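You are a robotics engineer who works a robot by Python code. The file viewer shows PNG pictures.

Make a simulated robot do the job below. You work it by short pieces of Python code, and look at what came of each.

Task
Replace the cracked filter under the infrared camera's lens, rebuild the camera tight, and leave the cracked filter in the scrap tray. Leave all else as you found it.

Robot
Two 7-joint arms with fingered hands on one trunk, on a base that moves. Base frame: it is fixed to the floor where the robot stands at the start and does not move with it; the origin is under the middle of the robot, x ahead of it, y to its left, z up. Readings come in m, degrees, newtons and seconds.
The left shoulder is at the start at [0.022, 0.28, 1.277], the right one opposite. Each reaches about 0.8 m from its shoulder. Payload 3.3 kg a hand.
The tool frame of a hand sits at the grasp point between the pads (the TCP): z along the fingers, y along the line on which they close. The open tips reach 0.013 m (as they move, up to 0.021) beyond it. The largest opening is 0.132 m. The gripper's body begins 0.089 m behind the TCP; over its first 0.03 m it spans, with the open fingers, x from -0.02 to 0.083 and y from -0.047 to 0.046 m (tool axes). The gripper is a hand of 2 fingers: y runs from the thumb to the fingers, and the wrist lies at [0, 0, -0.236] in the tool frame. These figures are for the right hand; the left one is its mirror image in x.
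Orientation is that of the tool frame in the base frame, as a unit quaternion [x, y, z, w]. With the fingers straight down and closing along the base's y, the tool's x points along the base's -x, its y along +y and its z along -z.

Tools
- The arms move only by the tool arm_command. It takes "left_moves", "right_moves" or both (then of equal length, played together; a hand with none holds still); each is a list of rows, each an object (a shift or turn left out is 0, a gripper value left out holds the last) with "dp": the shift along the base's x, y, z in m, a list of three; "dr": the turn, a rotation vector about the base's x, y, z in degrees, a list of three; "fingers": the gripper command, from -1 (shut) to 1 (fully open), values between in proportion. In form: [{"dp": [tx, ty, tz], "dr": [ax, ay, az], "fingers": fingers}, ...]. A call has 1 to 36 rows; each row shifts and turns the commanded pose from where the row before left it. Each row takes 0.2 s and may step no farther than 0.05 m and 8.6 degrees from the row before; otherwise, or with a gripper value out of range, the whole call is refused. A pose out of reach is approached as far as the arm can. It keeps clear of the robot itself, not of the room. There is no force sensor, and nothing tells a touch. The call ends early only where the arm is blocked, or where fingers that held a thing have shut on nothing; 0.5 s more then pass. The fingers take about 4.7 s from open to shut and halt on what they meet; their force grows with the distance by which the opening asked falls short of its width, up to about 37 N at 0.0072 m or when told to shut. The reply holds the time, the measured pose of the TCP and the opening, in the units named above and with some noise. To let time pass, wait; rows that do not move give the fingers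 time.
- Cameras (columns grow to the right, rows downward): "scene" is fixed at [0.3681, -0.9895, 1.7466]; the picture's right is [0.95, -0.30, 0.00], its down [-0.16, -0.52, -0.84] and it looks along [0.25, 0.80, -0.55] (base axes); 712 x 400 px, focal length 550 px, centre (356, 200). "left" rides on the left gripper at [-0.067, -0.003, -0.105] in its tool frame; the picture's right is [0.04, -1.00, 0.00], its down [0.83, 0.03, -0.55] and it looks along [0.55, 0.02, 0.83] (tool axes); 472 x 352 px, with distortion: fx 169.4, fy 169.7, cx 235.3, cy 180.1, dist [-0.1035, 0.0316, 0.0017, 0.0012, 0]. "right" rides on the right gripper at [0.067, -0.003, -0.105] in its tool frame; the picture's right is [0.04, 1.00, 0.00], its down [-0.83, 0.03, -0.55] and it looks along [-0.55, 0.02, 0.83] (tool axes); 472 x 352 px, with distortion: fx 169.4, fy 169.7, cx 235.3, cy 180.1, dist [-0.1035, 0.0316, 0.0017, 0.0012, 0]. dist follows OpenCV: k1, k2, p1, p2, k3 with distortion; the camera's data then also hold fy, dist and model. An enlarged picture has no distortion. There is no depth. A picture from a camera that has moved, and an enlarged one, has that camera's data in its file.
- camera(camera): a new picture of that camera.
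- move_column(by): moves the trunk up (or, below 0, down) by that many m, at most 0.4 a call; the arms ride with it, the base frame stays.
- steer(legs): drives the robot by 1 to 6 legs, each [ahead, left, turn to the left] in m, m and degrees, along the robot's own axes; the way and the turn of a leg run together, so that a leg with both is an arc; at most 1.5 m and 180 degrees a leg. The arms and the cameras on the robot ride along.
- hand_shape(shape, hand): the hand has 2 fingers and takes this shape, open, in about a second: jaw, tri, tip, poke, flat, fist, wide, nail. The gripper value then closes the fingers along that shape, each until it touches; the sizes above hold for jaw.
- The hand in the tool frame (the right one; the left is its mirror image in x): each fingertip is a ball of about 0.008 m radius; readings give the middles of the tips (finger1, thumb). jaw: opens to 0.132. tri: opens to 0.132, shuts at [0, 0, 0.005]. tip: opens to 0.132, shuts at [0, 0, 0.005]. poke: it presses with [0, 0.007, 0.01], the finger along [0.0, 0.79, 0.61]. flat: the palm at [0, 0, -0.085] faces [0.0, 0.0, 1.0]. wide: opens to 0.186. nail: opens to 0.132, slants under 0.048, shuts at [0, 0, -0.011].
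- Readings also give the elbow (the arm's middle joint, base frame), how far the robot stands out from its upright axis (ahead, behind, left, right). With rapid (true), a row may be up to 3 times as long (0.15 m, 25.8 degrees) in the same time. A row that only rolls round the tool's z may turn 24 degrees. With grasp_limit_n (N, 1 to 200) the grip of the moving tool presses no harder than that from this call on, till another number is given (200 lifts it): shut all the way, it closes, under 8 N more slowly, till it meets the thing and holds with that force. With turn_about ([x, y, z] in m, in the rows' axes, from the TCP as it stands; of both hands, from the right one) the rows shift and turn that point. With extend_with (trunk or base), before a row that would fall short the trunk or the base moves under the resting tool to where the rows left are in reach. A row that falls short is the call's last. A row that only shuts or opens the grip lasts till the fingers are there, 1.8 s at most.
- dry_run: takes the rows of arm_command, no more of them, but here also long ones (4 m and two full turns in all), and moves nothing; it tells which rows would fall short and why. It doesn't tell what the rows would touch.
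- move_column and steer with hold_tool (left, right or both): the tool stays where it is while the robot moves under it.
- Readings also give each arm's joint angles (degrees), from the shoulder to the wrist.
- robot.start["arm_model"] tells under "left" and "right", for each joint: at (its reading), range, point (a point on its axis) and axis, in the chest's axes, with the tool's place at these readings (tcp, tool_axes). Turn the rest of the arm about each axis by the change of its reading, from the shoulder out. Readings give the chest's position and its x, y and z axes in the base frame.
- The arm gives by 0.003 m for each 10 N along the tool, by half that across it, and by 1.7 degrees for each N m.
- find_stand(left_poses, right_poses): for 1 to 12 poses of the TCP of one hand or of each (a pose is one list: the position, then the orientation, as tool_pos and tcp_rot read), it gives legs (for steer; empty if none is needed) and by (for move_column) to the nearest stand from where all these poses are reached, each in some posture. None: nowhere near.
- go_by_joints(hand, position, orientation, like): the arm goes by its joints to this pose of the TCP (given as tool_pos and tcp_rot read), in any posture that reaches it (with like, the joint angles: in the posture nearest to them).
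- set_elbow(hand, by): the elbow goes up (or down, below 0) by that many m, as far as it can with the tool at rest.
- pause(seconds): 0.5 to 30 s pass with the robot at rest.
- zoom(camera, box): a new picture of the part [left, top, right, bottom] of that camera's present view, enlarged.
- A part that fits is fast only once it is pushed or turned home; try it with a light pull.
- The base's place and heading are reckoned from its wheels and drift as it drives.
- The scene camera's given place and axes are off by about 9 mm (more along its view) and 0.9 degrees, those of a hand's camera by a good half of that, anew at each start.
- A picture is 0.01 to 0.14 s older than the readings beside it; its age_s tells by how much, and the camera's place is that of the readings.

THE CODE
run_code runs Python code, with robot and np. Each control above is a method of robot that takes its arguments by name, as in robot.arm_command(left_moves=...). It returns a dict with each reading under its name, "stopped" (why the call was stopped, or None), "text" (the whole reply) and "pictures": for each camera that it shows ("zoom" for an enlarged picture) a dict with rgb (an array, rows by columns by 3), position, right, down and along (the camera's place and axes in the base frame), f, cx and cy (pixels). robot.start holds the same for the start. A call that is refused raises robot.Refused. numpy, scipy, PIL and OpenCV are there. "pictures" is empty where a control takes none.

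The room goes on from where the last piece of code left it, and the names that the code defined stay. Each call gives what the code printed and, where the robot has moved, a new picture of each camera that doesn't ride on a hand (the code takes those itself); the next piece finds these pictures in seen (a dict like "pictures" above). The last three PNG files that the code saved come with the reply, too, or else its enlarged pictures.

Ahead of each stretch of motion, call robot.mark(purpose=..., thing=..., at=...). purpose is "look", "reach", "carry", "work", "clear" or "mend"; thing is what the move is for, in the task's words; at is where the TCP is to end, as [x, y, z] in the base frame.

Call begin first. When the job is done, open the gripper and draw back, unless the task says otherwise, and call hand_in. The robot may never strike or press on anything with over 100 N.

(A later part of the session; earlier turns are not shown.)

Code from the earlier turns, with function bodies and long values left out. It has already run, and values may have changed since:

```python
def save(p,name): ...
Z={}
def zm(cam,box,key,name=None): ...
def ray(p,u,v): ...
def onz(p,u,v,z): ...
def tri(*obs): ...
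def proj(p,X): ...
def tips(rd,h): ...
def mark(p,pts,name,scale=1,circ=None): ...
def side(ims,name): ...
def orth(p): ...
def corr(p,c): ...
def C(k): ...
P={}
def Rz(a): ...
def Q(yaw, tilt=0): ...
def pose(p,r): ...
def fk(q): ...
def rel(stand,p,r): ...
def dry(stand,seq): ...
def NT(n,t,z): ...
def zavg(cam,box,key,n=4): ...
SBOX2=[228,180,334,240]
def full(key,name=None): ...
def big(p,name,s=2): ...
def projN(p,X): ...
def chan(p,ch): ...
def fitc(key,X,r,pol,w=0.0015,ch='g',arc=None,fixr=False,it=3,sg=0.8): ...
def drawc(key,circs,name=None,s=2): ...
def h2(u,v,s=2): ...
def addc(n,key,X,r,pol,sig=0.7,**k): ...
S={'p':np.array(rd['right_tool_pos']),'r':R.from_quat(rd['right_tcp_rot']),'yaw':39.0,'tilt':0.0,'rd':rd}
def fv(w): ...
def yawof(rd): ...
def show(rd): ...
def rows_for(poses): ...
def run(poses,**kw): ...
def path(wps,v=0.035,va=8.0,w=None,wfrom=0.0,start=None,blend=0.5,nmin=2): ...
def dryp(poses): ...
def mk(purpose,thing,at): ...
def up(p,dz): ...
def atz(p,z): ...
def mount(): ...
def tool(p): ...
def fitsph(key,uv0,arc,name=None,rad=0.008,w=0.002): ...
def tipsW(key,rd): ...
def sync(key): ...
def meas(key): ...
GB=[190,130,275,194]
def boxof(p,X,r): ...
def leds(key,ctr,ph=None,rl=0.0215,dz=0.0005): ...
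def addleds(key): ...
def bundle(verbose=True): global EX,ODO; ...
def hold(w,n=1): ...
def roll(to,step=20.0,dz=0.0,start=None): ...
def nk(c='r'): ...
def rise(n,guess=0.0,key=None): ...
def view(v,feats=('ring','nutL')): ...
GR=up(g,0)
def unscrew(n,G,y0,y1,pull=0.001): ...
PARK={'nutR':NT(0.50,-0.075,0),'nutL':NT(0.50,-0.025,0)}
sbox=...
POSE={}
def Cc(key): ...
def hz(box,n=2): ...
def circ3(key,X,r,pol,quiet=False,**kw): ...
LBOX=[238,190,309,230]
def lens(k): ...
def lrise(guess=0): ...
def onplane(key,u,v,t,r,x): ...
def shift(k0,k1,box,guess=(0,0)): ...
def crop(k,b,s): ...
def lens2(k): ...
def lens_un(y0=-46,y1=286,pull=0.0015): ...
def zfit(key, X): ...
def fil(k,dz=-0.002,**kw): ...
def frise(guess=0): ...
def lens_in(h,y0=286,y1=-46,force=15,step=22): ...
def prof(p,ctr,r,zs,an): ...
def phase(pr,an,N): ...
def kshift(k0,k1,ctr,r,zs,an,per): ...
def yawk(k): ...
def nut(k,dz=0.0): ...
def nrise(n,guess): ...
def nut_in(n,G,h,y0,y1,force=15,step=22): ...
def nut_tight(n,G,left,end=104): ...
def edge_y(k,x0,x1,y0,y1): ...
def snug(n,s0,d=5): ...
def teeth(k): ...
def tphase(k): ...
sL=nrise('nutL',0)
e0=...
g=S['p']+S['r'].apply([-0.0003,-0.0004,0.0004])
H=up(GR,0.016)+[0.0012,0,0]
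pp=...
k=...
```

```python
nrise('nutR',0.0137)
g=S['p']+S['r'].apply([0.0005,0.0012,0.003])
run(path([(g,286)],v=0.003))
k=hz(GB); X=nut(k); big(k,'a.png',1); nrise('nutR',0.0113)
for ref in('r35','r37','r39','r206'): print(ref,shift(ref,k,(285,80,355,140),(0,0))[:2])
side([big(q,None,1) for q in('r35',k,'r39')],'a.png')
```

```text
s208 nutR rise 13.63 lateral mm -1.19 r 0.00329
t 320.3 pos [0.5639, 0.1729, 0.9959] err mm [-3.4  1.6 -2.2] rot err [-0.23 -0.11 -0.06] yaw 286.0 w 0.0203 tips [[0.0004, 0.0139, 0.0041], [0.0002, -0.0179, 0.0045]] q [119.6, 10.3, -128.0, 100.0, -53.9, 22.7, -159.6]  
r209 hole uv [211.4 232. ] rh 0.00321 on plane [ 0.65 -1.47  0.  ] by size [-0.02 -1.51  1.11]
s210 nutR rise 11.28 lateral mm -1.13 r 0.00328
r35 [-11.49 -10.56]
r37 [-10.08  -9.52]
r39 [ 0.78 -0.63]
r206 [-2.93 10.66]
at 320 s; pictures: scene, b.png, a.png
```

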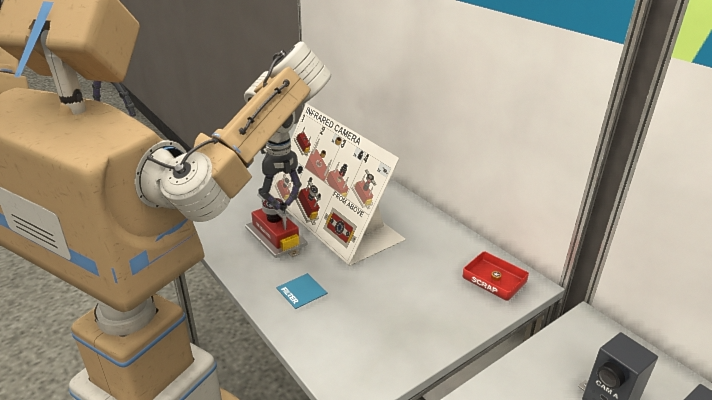

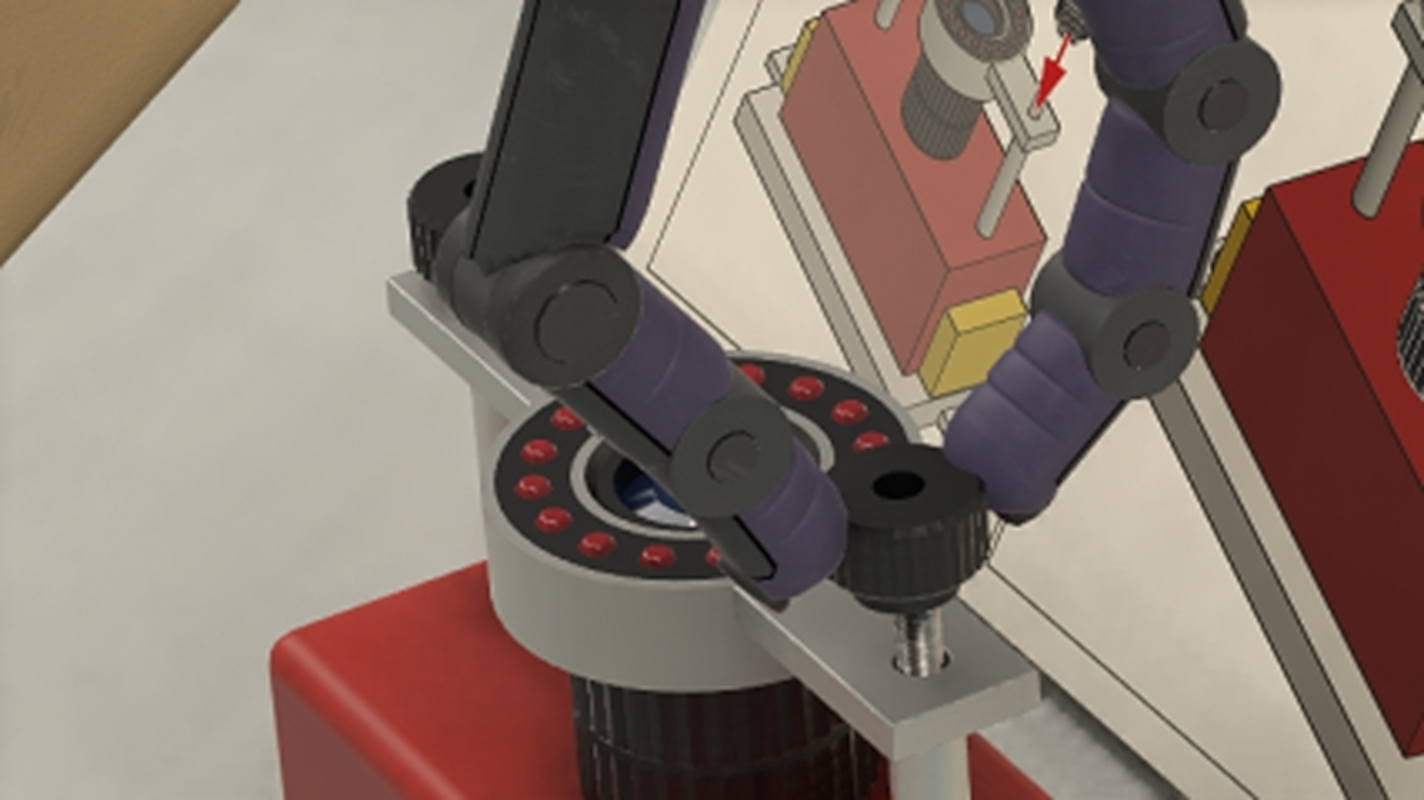

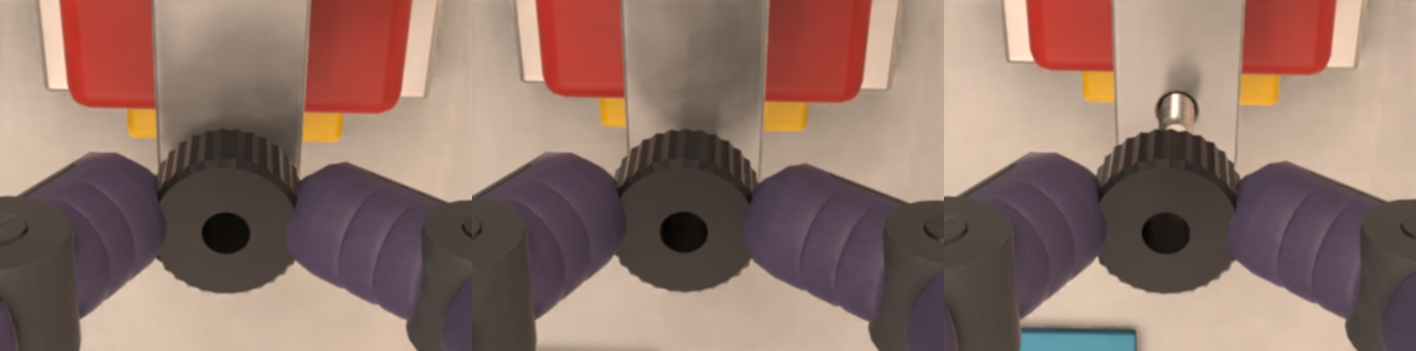

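```python
POSE['r35']=(GR,Q(286)); POSE['r33']=(GR,Q(286))
def intool(k,u,v,z):
    t,r=POSE[k]; return r.inv().apply(onz(Cc(k),u,v,t[2]-z)-t)*1000
def edge_x(k,y,x0,x1,ch='red'):
    g=chan(Z[k],ch)[y-3:y+4,x0:x1].mean(0); d=abs(np.diff(g)); j=d.argmax(); w=d[max(j-2,0):j+3]; return x0+(np.arange(len(d))[max(j-2,0):j+3]@w)/w.sum()+0.5
def edge_v(k,x,y0,y1,ch='G'):
    g=chan(Z[k],ch)[y0:y1,x-5:x+6].mean(1); d=abs(np.diff(g)); j=d.argmax(); w=d[max(j-2,0):j+3]; return y0+(np.arange(len(d))[max(j-2,0):j+3]@w)/w.sum()+0.5
for k,rs_,zt in(('r33',2.7,0.0),('r35',3.6,0.3),('r206',13.8,1.0),('r209',10.8,1.0)):
    X=nut(k,dz=-zt/1000); nt=POSE[k][1].inv().apply(X-POSE[k][0])*1000
    zb=(zt+15+rs_)/1000; a=intool(k,edge_x(k,60,140,170),60,zb); b=intool(k,edge_x(k,60,285,320),60,zb)
    e=(intool(k,110,edge_v(k,110,70,125),zb+0.052)+intool(k,360,edge_v(k,360,70,125),zb+0.052))/2
    print('   ',k,'bridge mid - nut y',round((a[1]+b[1])/2-nt[1],2),'width',round(b[1]-a[1],2),'body end - nut x',round(e[0]-nt[0],2))
```

```text
r33 hole uv [222.7 235.4] rh 0.00326 on plane [0.19 0.06 0.  ] by size [ 0.55  0.07 -0.61]
    r33 bridge mid - nut y -0.23 width 21.81 body end - nut x -13.12
r35 hole uv [225.5 233.1] rh 0.00325 on plane [0.39 0.43 0.3 ] by size [0.52 0.43 0.08]
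    r35 bridge mid - nut y -0.38 width 21.86 body end - nut x -12.75
r206 hole uv [211.4 232. ] rh 0.00324 on plane [ 0.04 -1.5   1.  ] by size [ 0.05 -1.5   0.99]
    r206 bridge mid - nut y 0.94 width 21.65 body end - nut x -12.13
r209 hole uv [211.4 232. ] rh 0.00324 on plane [ 0.05 -1.5   1.  ] by size [ 0.   -1.5   1.08]
    r209 bridge mid - nut y 0.27 width 21.64 body end - nut x -13.38
at 320 s; pictures: none, as the robot has not moved
```

```python
g=S['p']+S['r'].apply([-0.0005,0.0008,0.0005])
mk('work','near thumb nut of the camera',up(g,-0.007))
run([(g,286,0,None),(up(g,-0.0012),286,0,None),(up(g,-0.003),286,0,None)])
k=hz(GB); X=nut(k); big(k,'a.png',1); ks=nrise('nutR',0.008); big(ks,'b.png',1)
```

```text
t 321.3 pos [0.5651, 0.1723, 0.9929] err mm [-3.1  1.3 -1.7] rot err [-0.23 -0.11 -0.06] yaw 286 w 0.0203 tips [[0.0004, 0.0139, 0.0041], [0.0002, -0.0179, 0.0045]] q [119.2, 10.5, -128.2, 100.1, -53.7, 22.1, -159.7]  
r211 hole uv [211.4 231.9] rh 0.0032 on plane [ 0.67 -1.47  0.  ] by size [-0.2  -1.52  1.44]
s212 nutR rise 7.29 lateral mm 0.14 r 0.00334
at 321 s; pictures: scene, a.png, b.png
```

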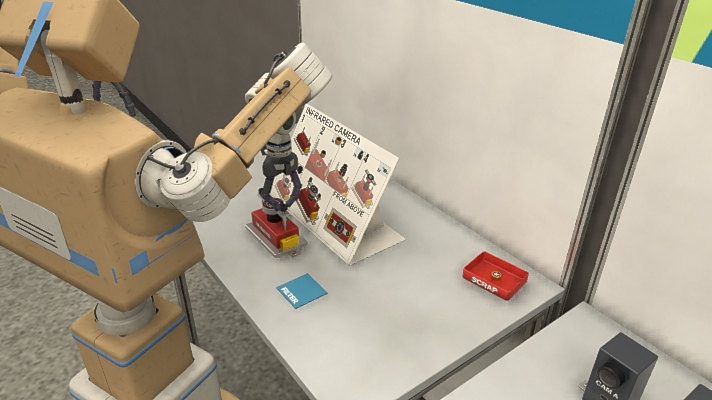

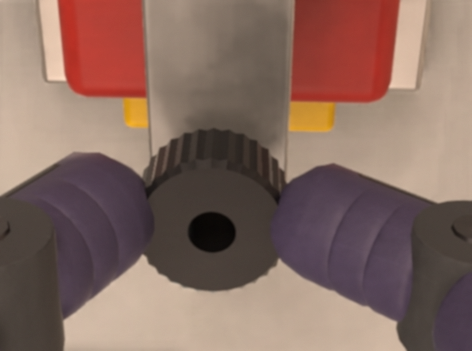

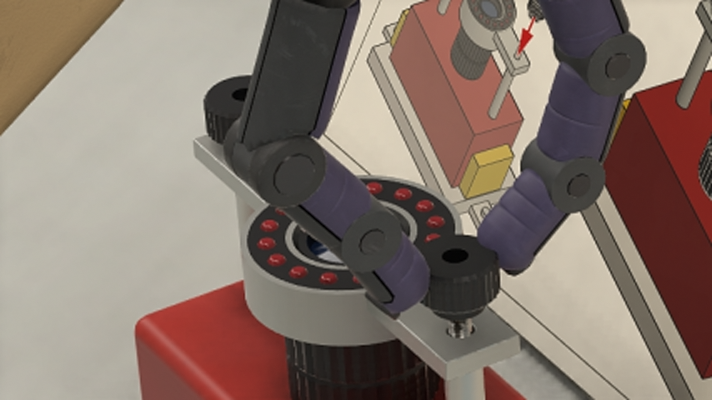

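```python
g=up(S['p'],-0.0042)
run(path([(g,286)],v=0.0025))
k=hz(GB); X=nut(k); ks=nrise('nutR',0.004); big(ks,'b.png',1)
_,_,uv0,_=fitc('sref',P['nutR'],.0032,1,w=0.001); _,r_,uv,_=fitc(ks,up(P['nutR'],0.004),.0032,1,w=0.002,it=5)
if abs((uv0-uv)[1]/3.29-4.0)<0.25:
    GR2=GR+[0.0006,0.0001,0]
    g=atz(GR2,S['p'][2]-0.0003)
    mk('work','near thumb nut of the camera',g)
    pp=[((g+S['p'])/2,280,0,None),(g,272,0,None)]+roll(-42,step=21,start=(g,272))
    if dryp(pp):
        run(pp); k=hz(GB); X=nut(k); big(k,'a.png',1); ks=nrise('nutR',0.0032); big(ks,'b.png',1)
```

```text
t 322.1 pos [0.5654, 0.1729, 0.9894] err mm [-2.8  1.9 -1. ] rot err [-0.23 -0.11 -0.06] yaw 286.0 w 0.0203 tips [[0.0004, 0.0139, 0.0041], [0.0002, -0.0179, 0.0045]] q [118.6, 10.4, -128.5, 99.8, -53.5, 21.7, -159.8]  
r213 hole uv [210.8 232.1] rh 0.00321 on plane [ 0.64 -1.54  0.  ] by size [ 0.11 -1.57  0.88]
s214 nutR rise 3.99 lateral mm 0.01 r 0.00328
t 325.9 pos [0.5648, 0.173, 0.9894] err mm [-0.9  2.4 -0.7] rot err [-0.02 -0.36 -0.35] yaw -42.0 w 0.0194 tips [[0.0001, 0.0152, 0.0033], [-0.0001, -0.0172, 0.0042]] q [107.9, 15.6, -110.8, 97.5, -72.1, 14.0, 162.4]  
r215 hole uv [215.1 230.3] rh 0.00323 on plane [ 0.93 -0.98  0.  ] by size [ 0.72 -0.99  0.36]
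s216 nutR rise 3.07 lateral mm 0.01 r 0.00328
at 326 s; pictures: scene, a.png, b.png
```

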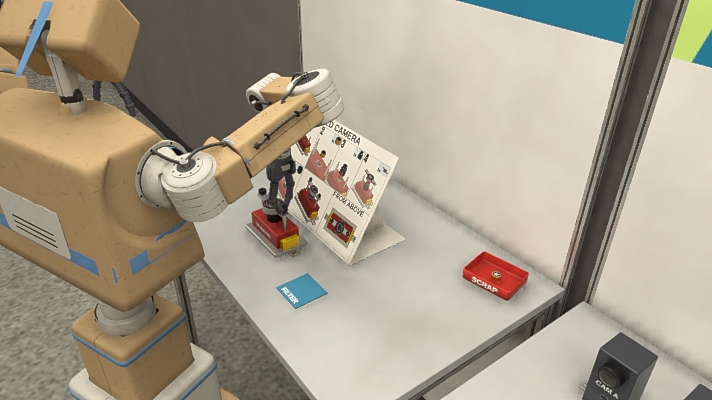

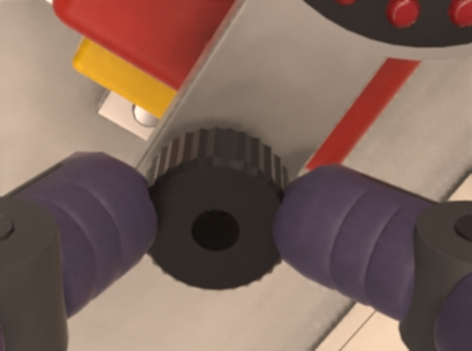

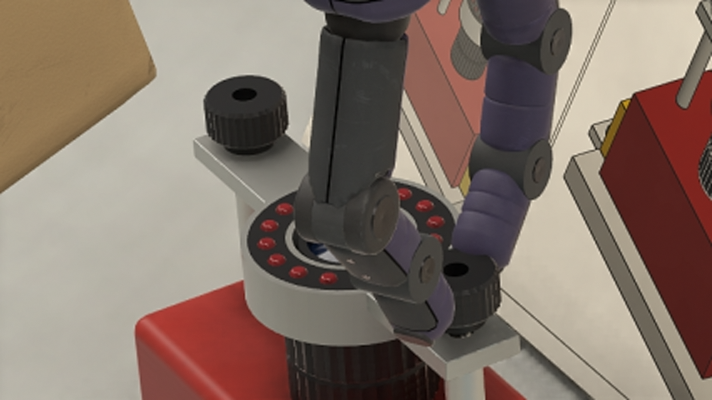

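```python
GR2=GR+[0.0002,0,-0.0003]
h=0.00307
for i in range(3): h=nut_in('nutR',GR2,h,288,-42)
```

```text
t 331.7 pos [0.5632, 0.1714, 0.9876] err mm [-2.1  0.9 -0.5] rot err [-0.29 -0.21 -0.02] yaw 288 w 0.0164 tips [[-0.0001, 0.0159, 0.0042], [0.0, -0.0149, 0.0047]] q [119.4, 9.7, -129.9, 100.8, -51.6, 21.7, -160.7]  
t 335.3 pos [0.5629, 0.1713, 0.9862] err mm [-2.4  0.8 -1. ] rot err [-0.3  -0.13  0.16] yaw -42.0 w 0.0167 tips [[-0.0001, 0.0159, 0.0042], [-0.0001, -0.0176, 0.0038]] q [107.4, 15.6, -110.8, 97.5, -72.2, 13.7, 161.9]  
expected 2.153333333333333
r217 hole uv [226.1 235.7] rh 0.00329 on plane [0.17 0.53 0.  ] by size [ 1.15  0.55 -1.62]
s218 nutR rise 2.18 lateral mm 0.07 r 0.00325
t 341.0 pos [0.5654, 0.1701, 0.9871] err mm [ 0.1 -0.4 -0.1] rot err [-0.32 -0.05 -0.02] yaw 288 w 0.0161 tips [[-0.0001, 0.0159, 0.0042], [-0.0001, -0.0176, 0.0038]] q [119.4, 9.6, -130.5, 100.8, -51.0, 21.7, -160.6]  
t 344.6 pos [0.5635, 0.1714, 0.986] err mm [-1.8  0.9 -0.3] rot err [-0.16 -0.43  0.16] yaw -42.0 w 0.0155 tips [[-0.0001, 0.0159, 0.0042], [-0.0001, -0.0176, 0.0038]] q [107.9, 15.5, -111.5, 97.8, -71.4, 13.8, 162.3]  
expected 1.2366666666666664
r219 hole uv [224.8 231.2] rh 0.0032 on plane [0.86 0.33 0.  ] by size [0.16 0.31 1.17]
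s220 nutR rise 1.29 lateral mm 0.06 r 0.00327
t 350.2 pos [0.5636, 0.1709, 0.9858] err mm [-1.7  0.4 -0.5] rot err [-0.27 -0.37  0.07] yaw 288 w 0.0178 tips [[-0.0001, 0.0159, 0.0042], [-0.0001, -0.0176, 0.0038]] q [120.0, 9.0, -132.0, 101.1, -49.3, 21.8, -159.9]  
t 354.0 pos [0.5636, 0.17, 0.9834] err mm [-1.7 -0.5 -2. ] rot err [-0.12 -0.32 -0.09] yaw -42.0 w 0.0178 tips [[-0.0001, 0.0159, 0.0042], [-0.0001, -0.0176, 0.0038]] q [106.4, 16.0, -109.3, 97.5, -73.6, 12.7, 161.8]  
expected 0.3199999999999997
r221 hole uv [226.3 230. ] rh 0.00313 on plane [1.06 0.53 0.  ] by size [-1.11  0.48  3.63]
s222 nutR rise 0.36 lateral mm 0.06 r 0.00327
at 354 s; pictures: scene, a.png, b.png
```

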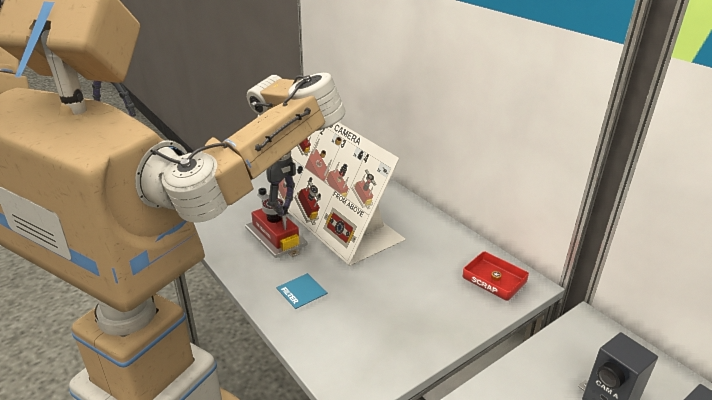

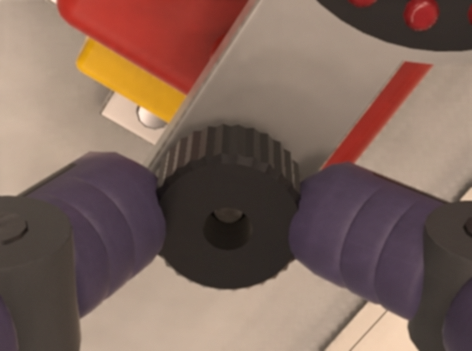

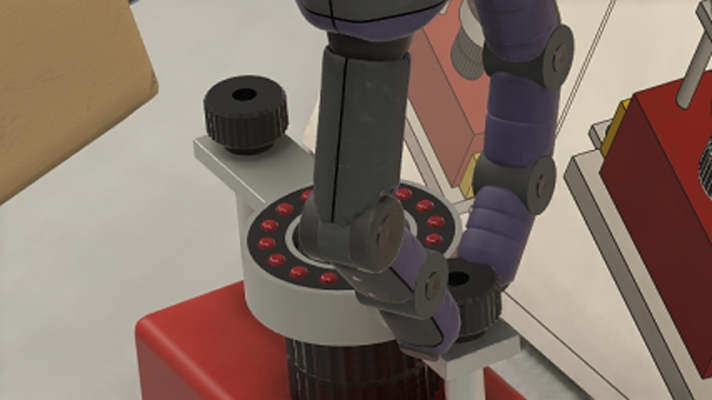

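```python
p=up(GR2,0.0003); y=S['yaw']
mk('work','near thumb nut of the camera',p)
run(hold(0.033)+[(p,y+7,0,None)]+roll(270,step=23.6,start=(p,y+7))+[(p,270,0,0.0)],grasp_limit_n=26)
k0=hz(GB); nut(k0); nrise('nutR',0.0003)
run(roll(140,step=17)+roll(83,step=6,start=(p,140)))
k1=hz(GB); nut(k1); sR=nrise('nutR',0); print('slip',(tphase(k1)-tphase(k0))%12); side([big(k0,None,1),big(k1,None,1)],'a.png'); big(sR,'b.png',1)
```

```text
t 359.3 pos [0.5639, 0.1707, 0.9828] err mm [-1.4  0.2 -2.3] rot err [-0.24 -0.08  0.16] yaw 270 w 0.0186 tips [[0.0001, 0.0168, 0.0045], [-0.0001, -0.0176, 0.0038]] q [118.2, 10.1, -129.1, 100.5, -52.6, 21.0, -143.2]  
r223 hole uv [226.1 229.6] rh 0.00327 on plane [1.12 0.5  0.  ] by size [ 1.77  0.52 -1.08]
s224 nutR rise 0.37 lateral mm 0.02 r 0.00328
t 363.3 pos [0.5641, 0.1719, 0.9842] err mm [-1.2  1.4 -0.9] rot err [0.09 0.08 0.03] yaw 83.0 w 0.018 tips [[0.0001, 0.0153, 0.0045], [-0.0001, -0.0176, 0.0038]] q [106.9, 16.2, -110.5, 97.7, -72.0, 13.1, 36.8]  
r225 hole uv [222.7 231. ] rh 0.0032 on plane [0.87 0.05 0.  ] by size [0.02 0.02 1.43]
s226 nutR rise -0.1 lateral mm 0.04 r 0.00329
slip 8.507644774346657
at 363 s; pictures: scene, a.png, b.png
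```

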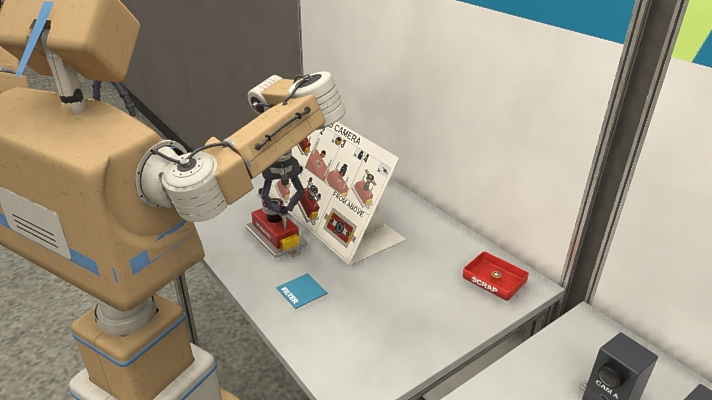

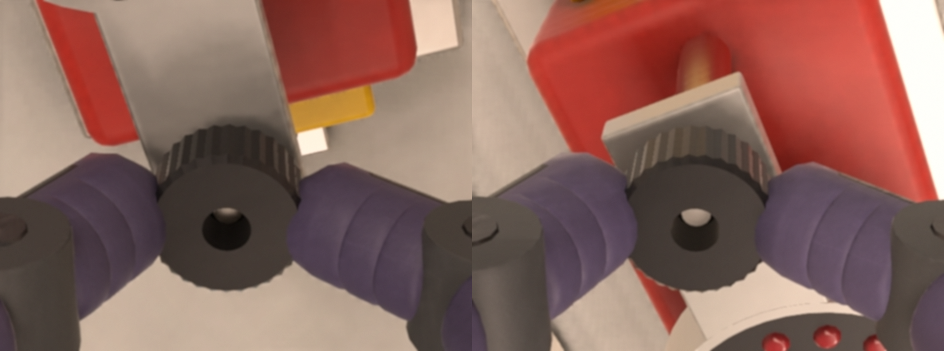

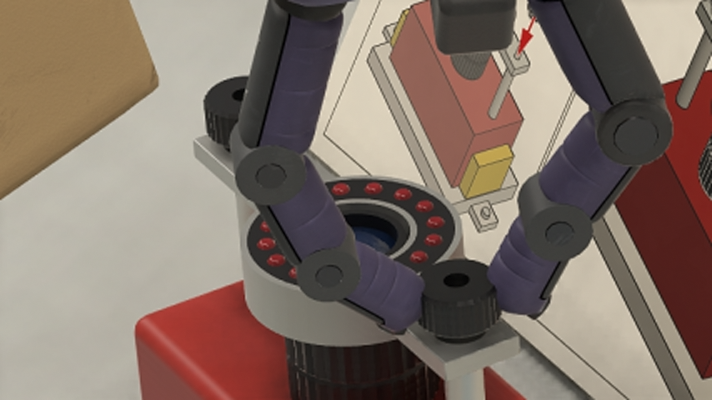

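```python
END=np.array([0.46,0.16,1.13])
mk('clear','near thumb nut of the camera',END)
run(hold(0.040))
sR=nrise('nutR',0)
_,_,uv0,_=fitc('sref',P['nutR'],.0032,1,w=0.001); _,r_,uv,_=fitc(sR,P['nutR'],.0032,1,w=0.001)
if (uv0-uv)[1]/3.29<0.03:
    pp=path([(up(S['p'],0.03),83),(atz(S['p'],1.06)-[0.02,0,0],80),(END,70)],v=[0.014,0.03,0.03],w=0.09,wfrom=0.2,blend=0.8)
    if dryp(pp):
        run(pp)
        a=nrise('nutR',0); b=nrise('nutL',0); print('ring',shift('sref',b,(250,225,420,292))[:2],'far edge',(edge_y('sref',238,252,70,81)-edge_y(b,238,252,70,81))/3.2)
        zavg('scene',SBOX2,'send',4); side([big('sref2',None,1),big('send',None,1)],'a.png')
        side([big('sref',None,1),big(b,None,1)],'b.png')
        zavg('scene',[440,235,550,315],'send2',2); zavg('scene',[265,260,345,320],'send3',2); zavg('scene',[270,95,410,270],'send4',2); side([big('send2',None,1),big('send3',None,1)],'c.png')
        print('tray',shift('s2','send2',(200,190,400,300))[:2],'pad',shift('s1','send3',(400,150,520,260))[:2],'card',shift('s3','send4',(310,230,420,380))[:2])
```

```text
t 364.4 pos [0.5627, 0.1709, 0.9843] err mm [-2.6  0.4 -0.8] rot err [0.09 0.08 0.03] yaw 83.0 w 0.0419 tips [[0.0004, 0.0278, 0.0049], [0.0, -0.0294, 0.0038]] q [106.9, 16.1, -110.5, 97.7, -72.0, 13.3, 36.8]  
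s227 nutR rise -0.01 lateral mm 0.04 r 0.00326
t 367.0 pos [0.4587, 0.1612, 1.1304] err mm [-1.3  1.2  0.4] rot err [ 0.13 -0.19  0.21] yaw 70.0 w 0.0866 tips [[0.0003, 0.0531, 0.0049], [-0.0005, -0.0546, 0.0054]] q [131.7, 10.6, -100.2, 112.1, -71.4, 36.0, 72.7]  
s228 nutR rise -0.01 lateral mm 0.05 r 0.00325
s229 nutL rise -0.02 lateral mm 0.04 r 0.00329
ring [-0.28  1.33] far edge -0.024892249751466977
tray [-0.02 -0.03] pad [ 0.21 -0.01] card [ 0.03 -0.01]
at 367 s; pictures: scene, a.png, b.png, c.png
```

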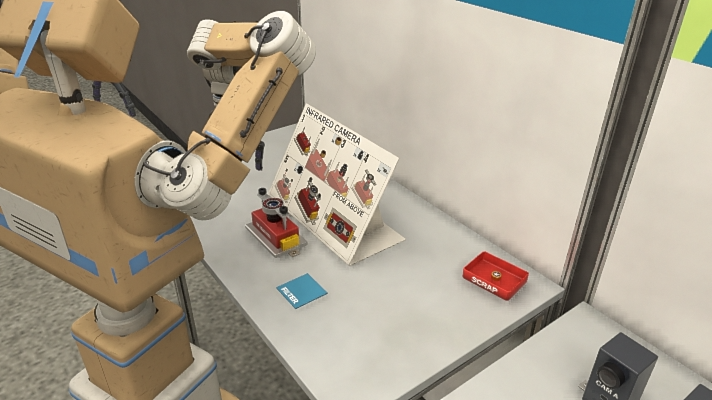

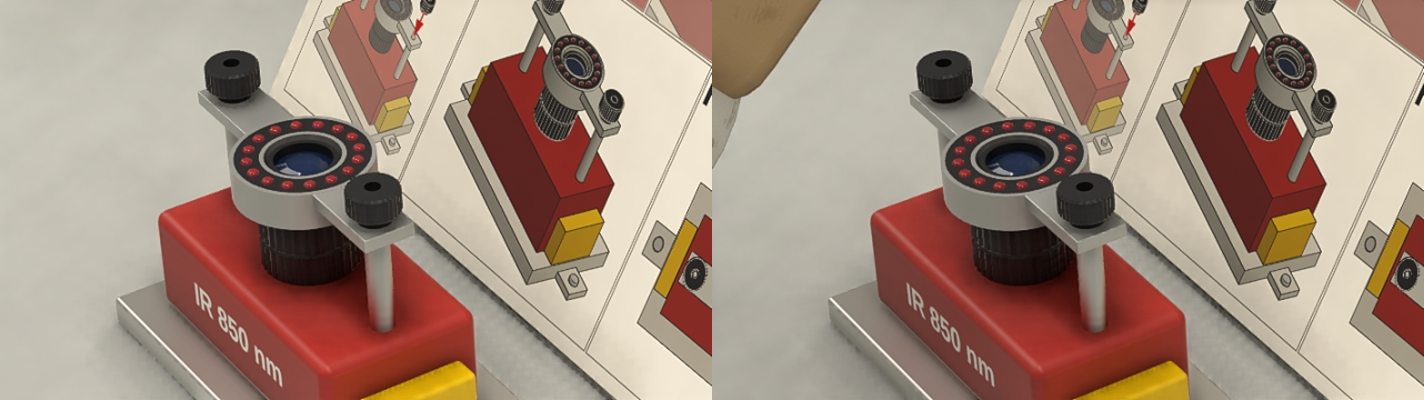

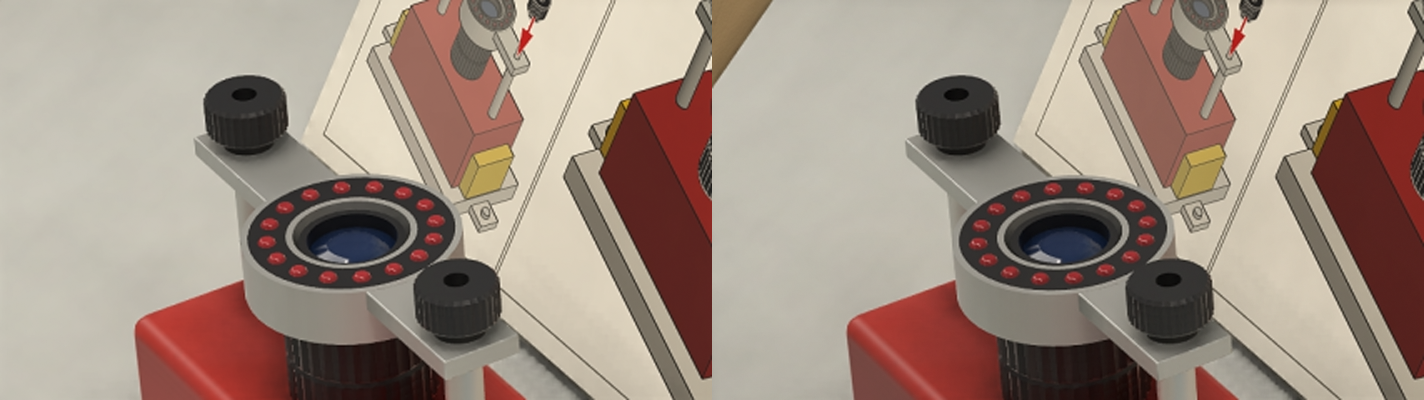

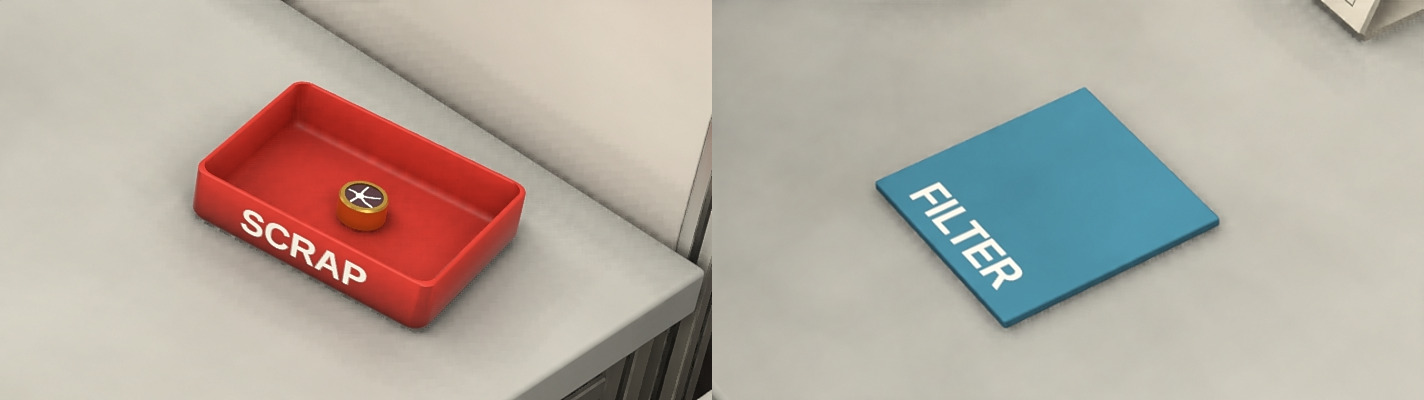

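```python
zavg('scene',LBOX,'slend',5)
print(kshift('s141','slend',P['ring'],0.0195,np.linspace(0.923,0.930,10),np.arange(205,300,0.25),11.25))
side([crop(k,(270,230,450,340),4) for k in('s141','slend')],'a.png')
```

```text
(np.float64(-0.0), np.float64(0.97))
at 367 s; pictures: a.png
```

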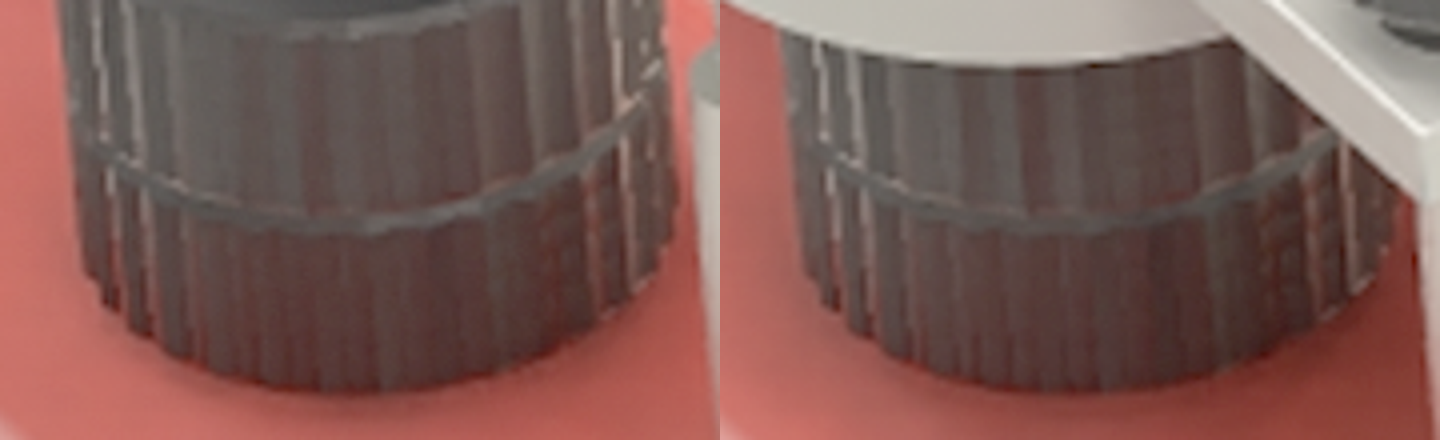

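Request:
hand_in()

```text
Handed in.
```

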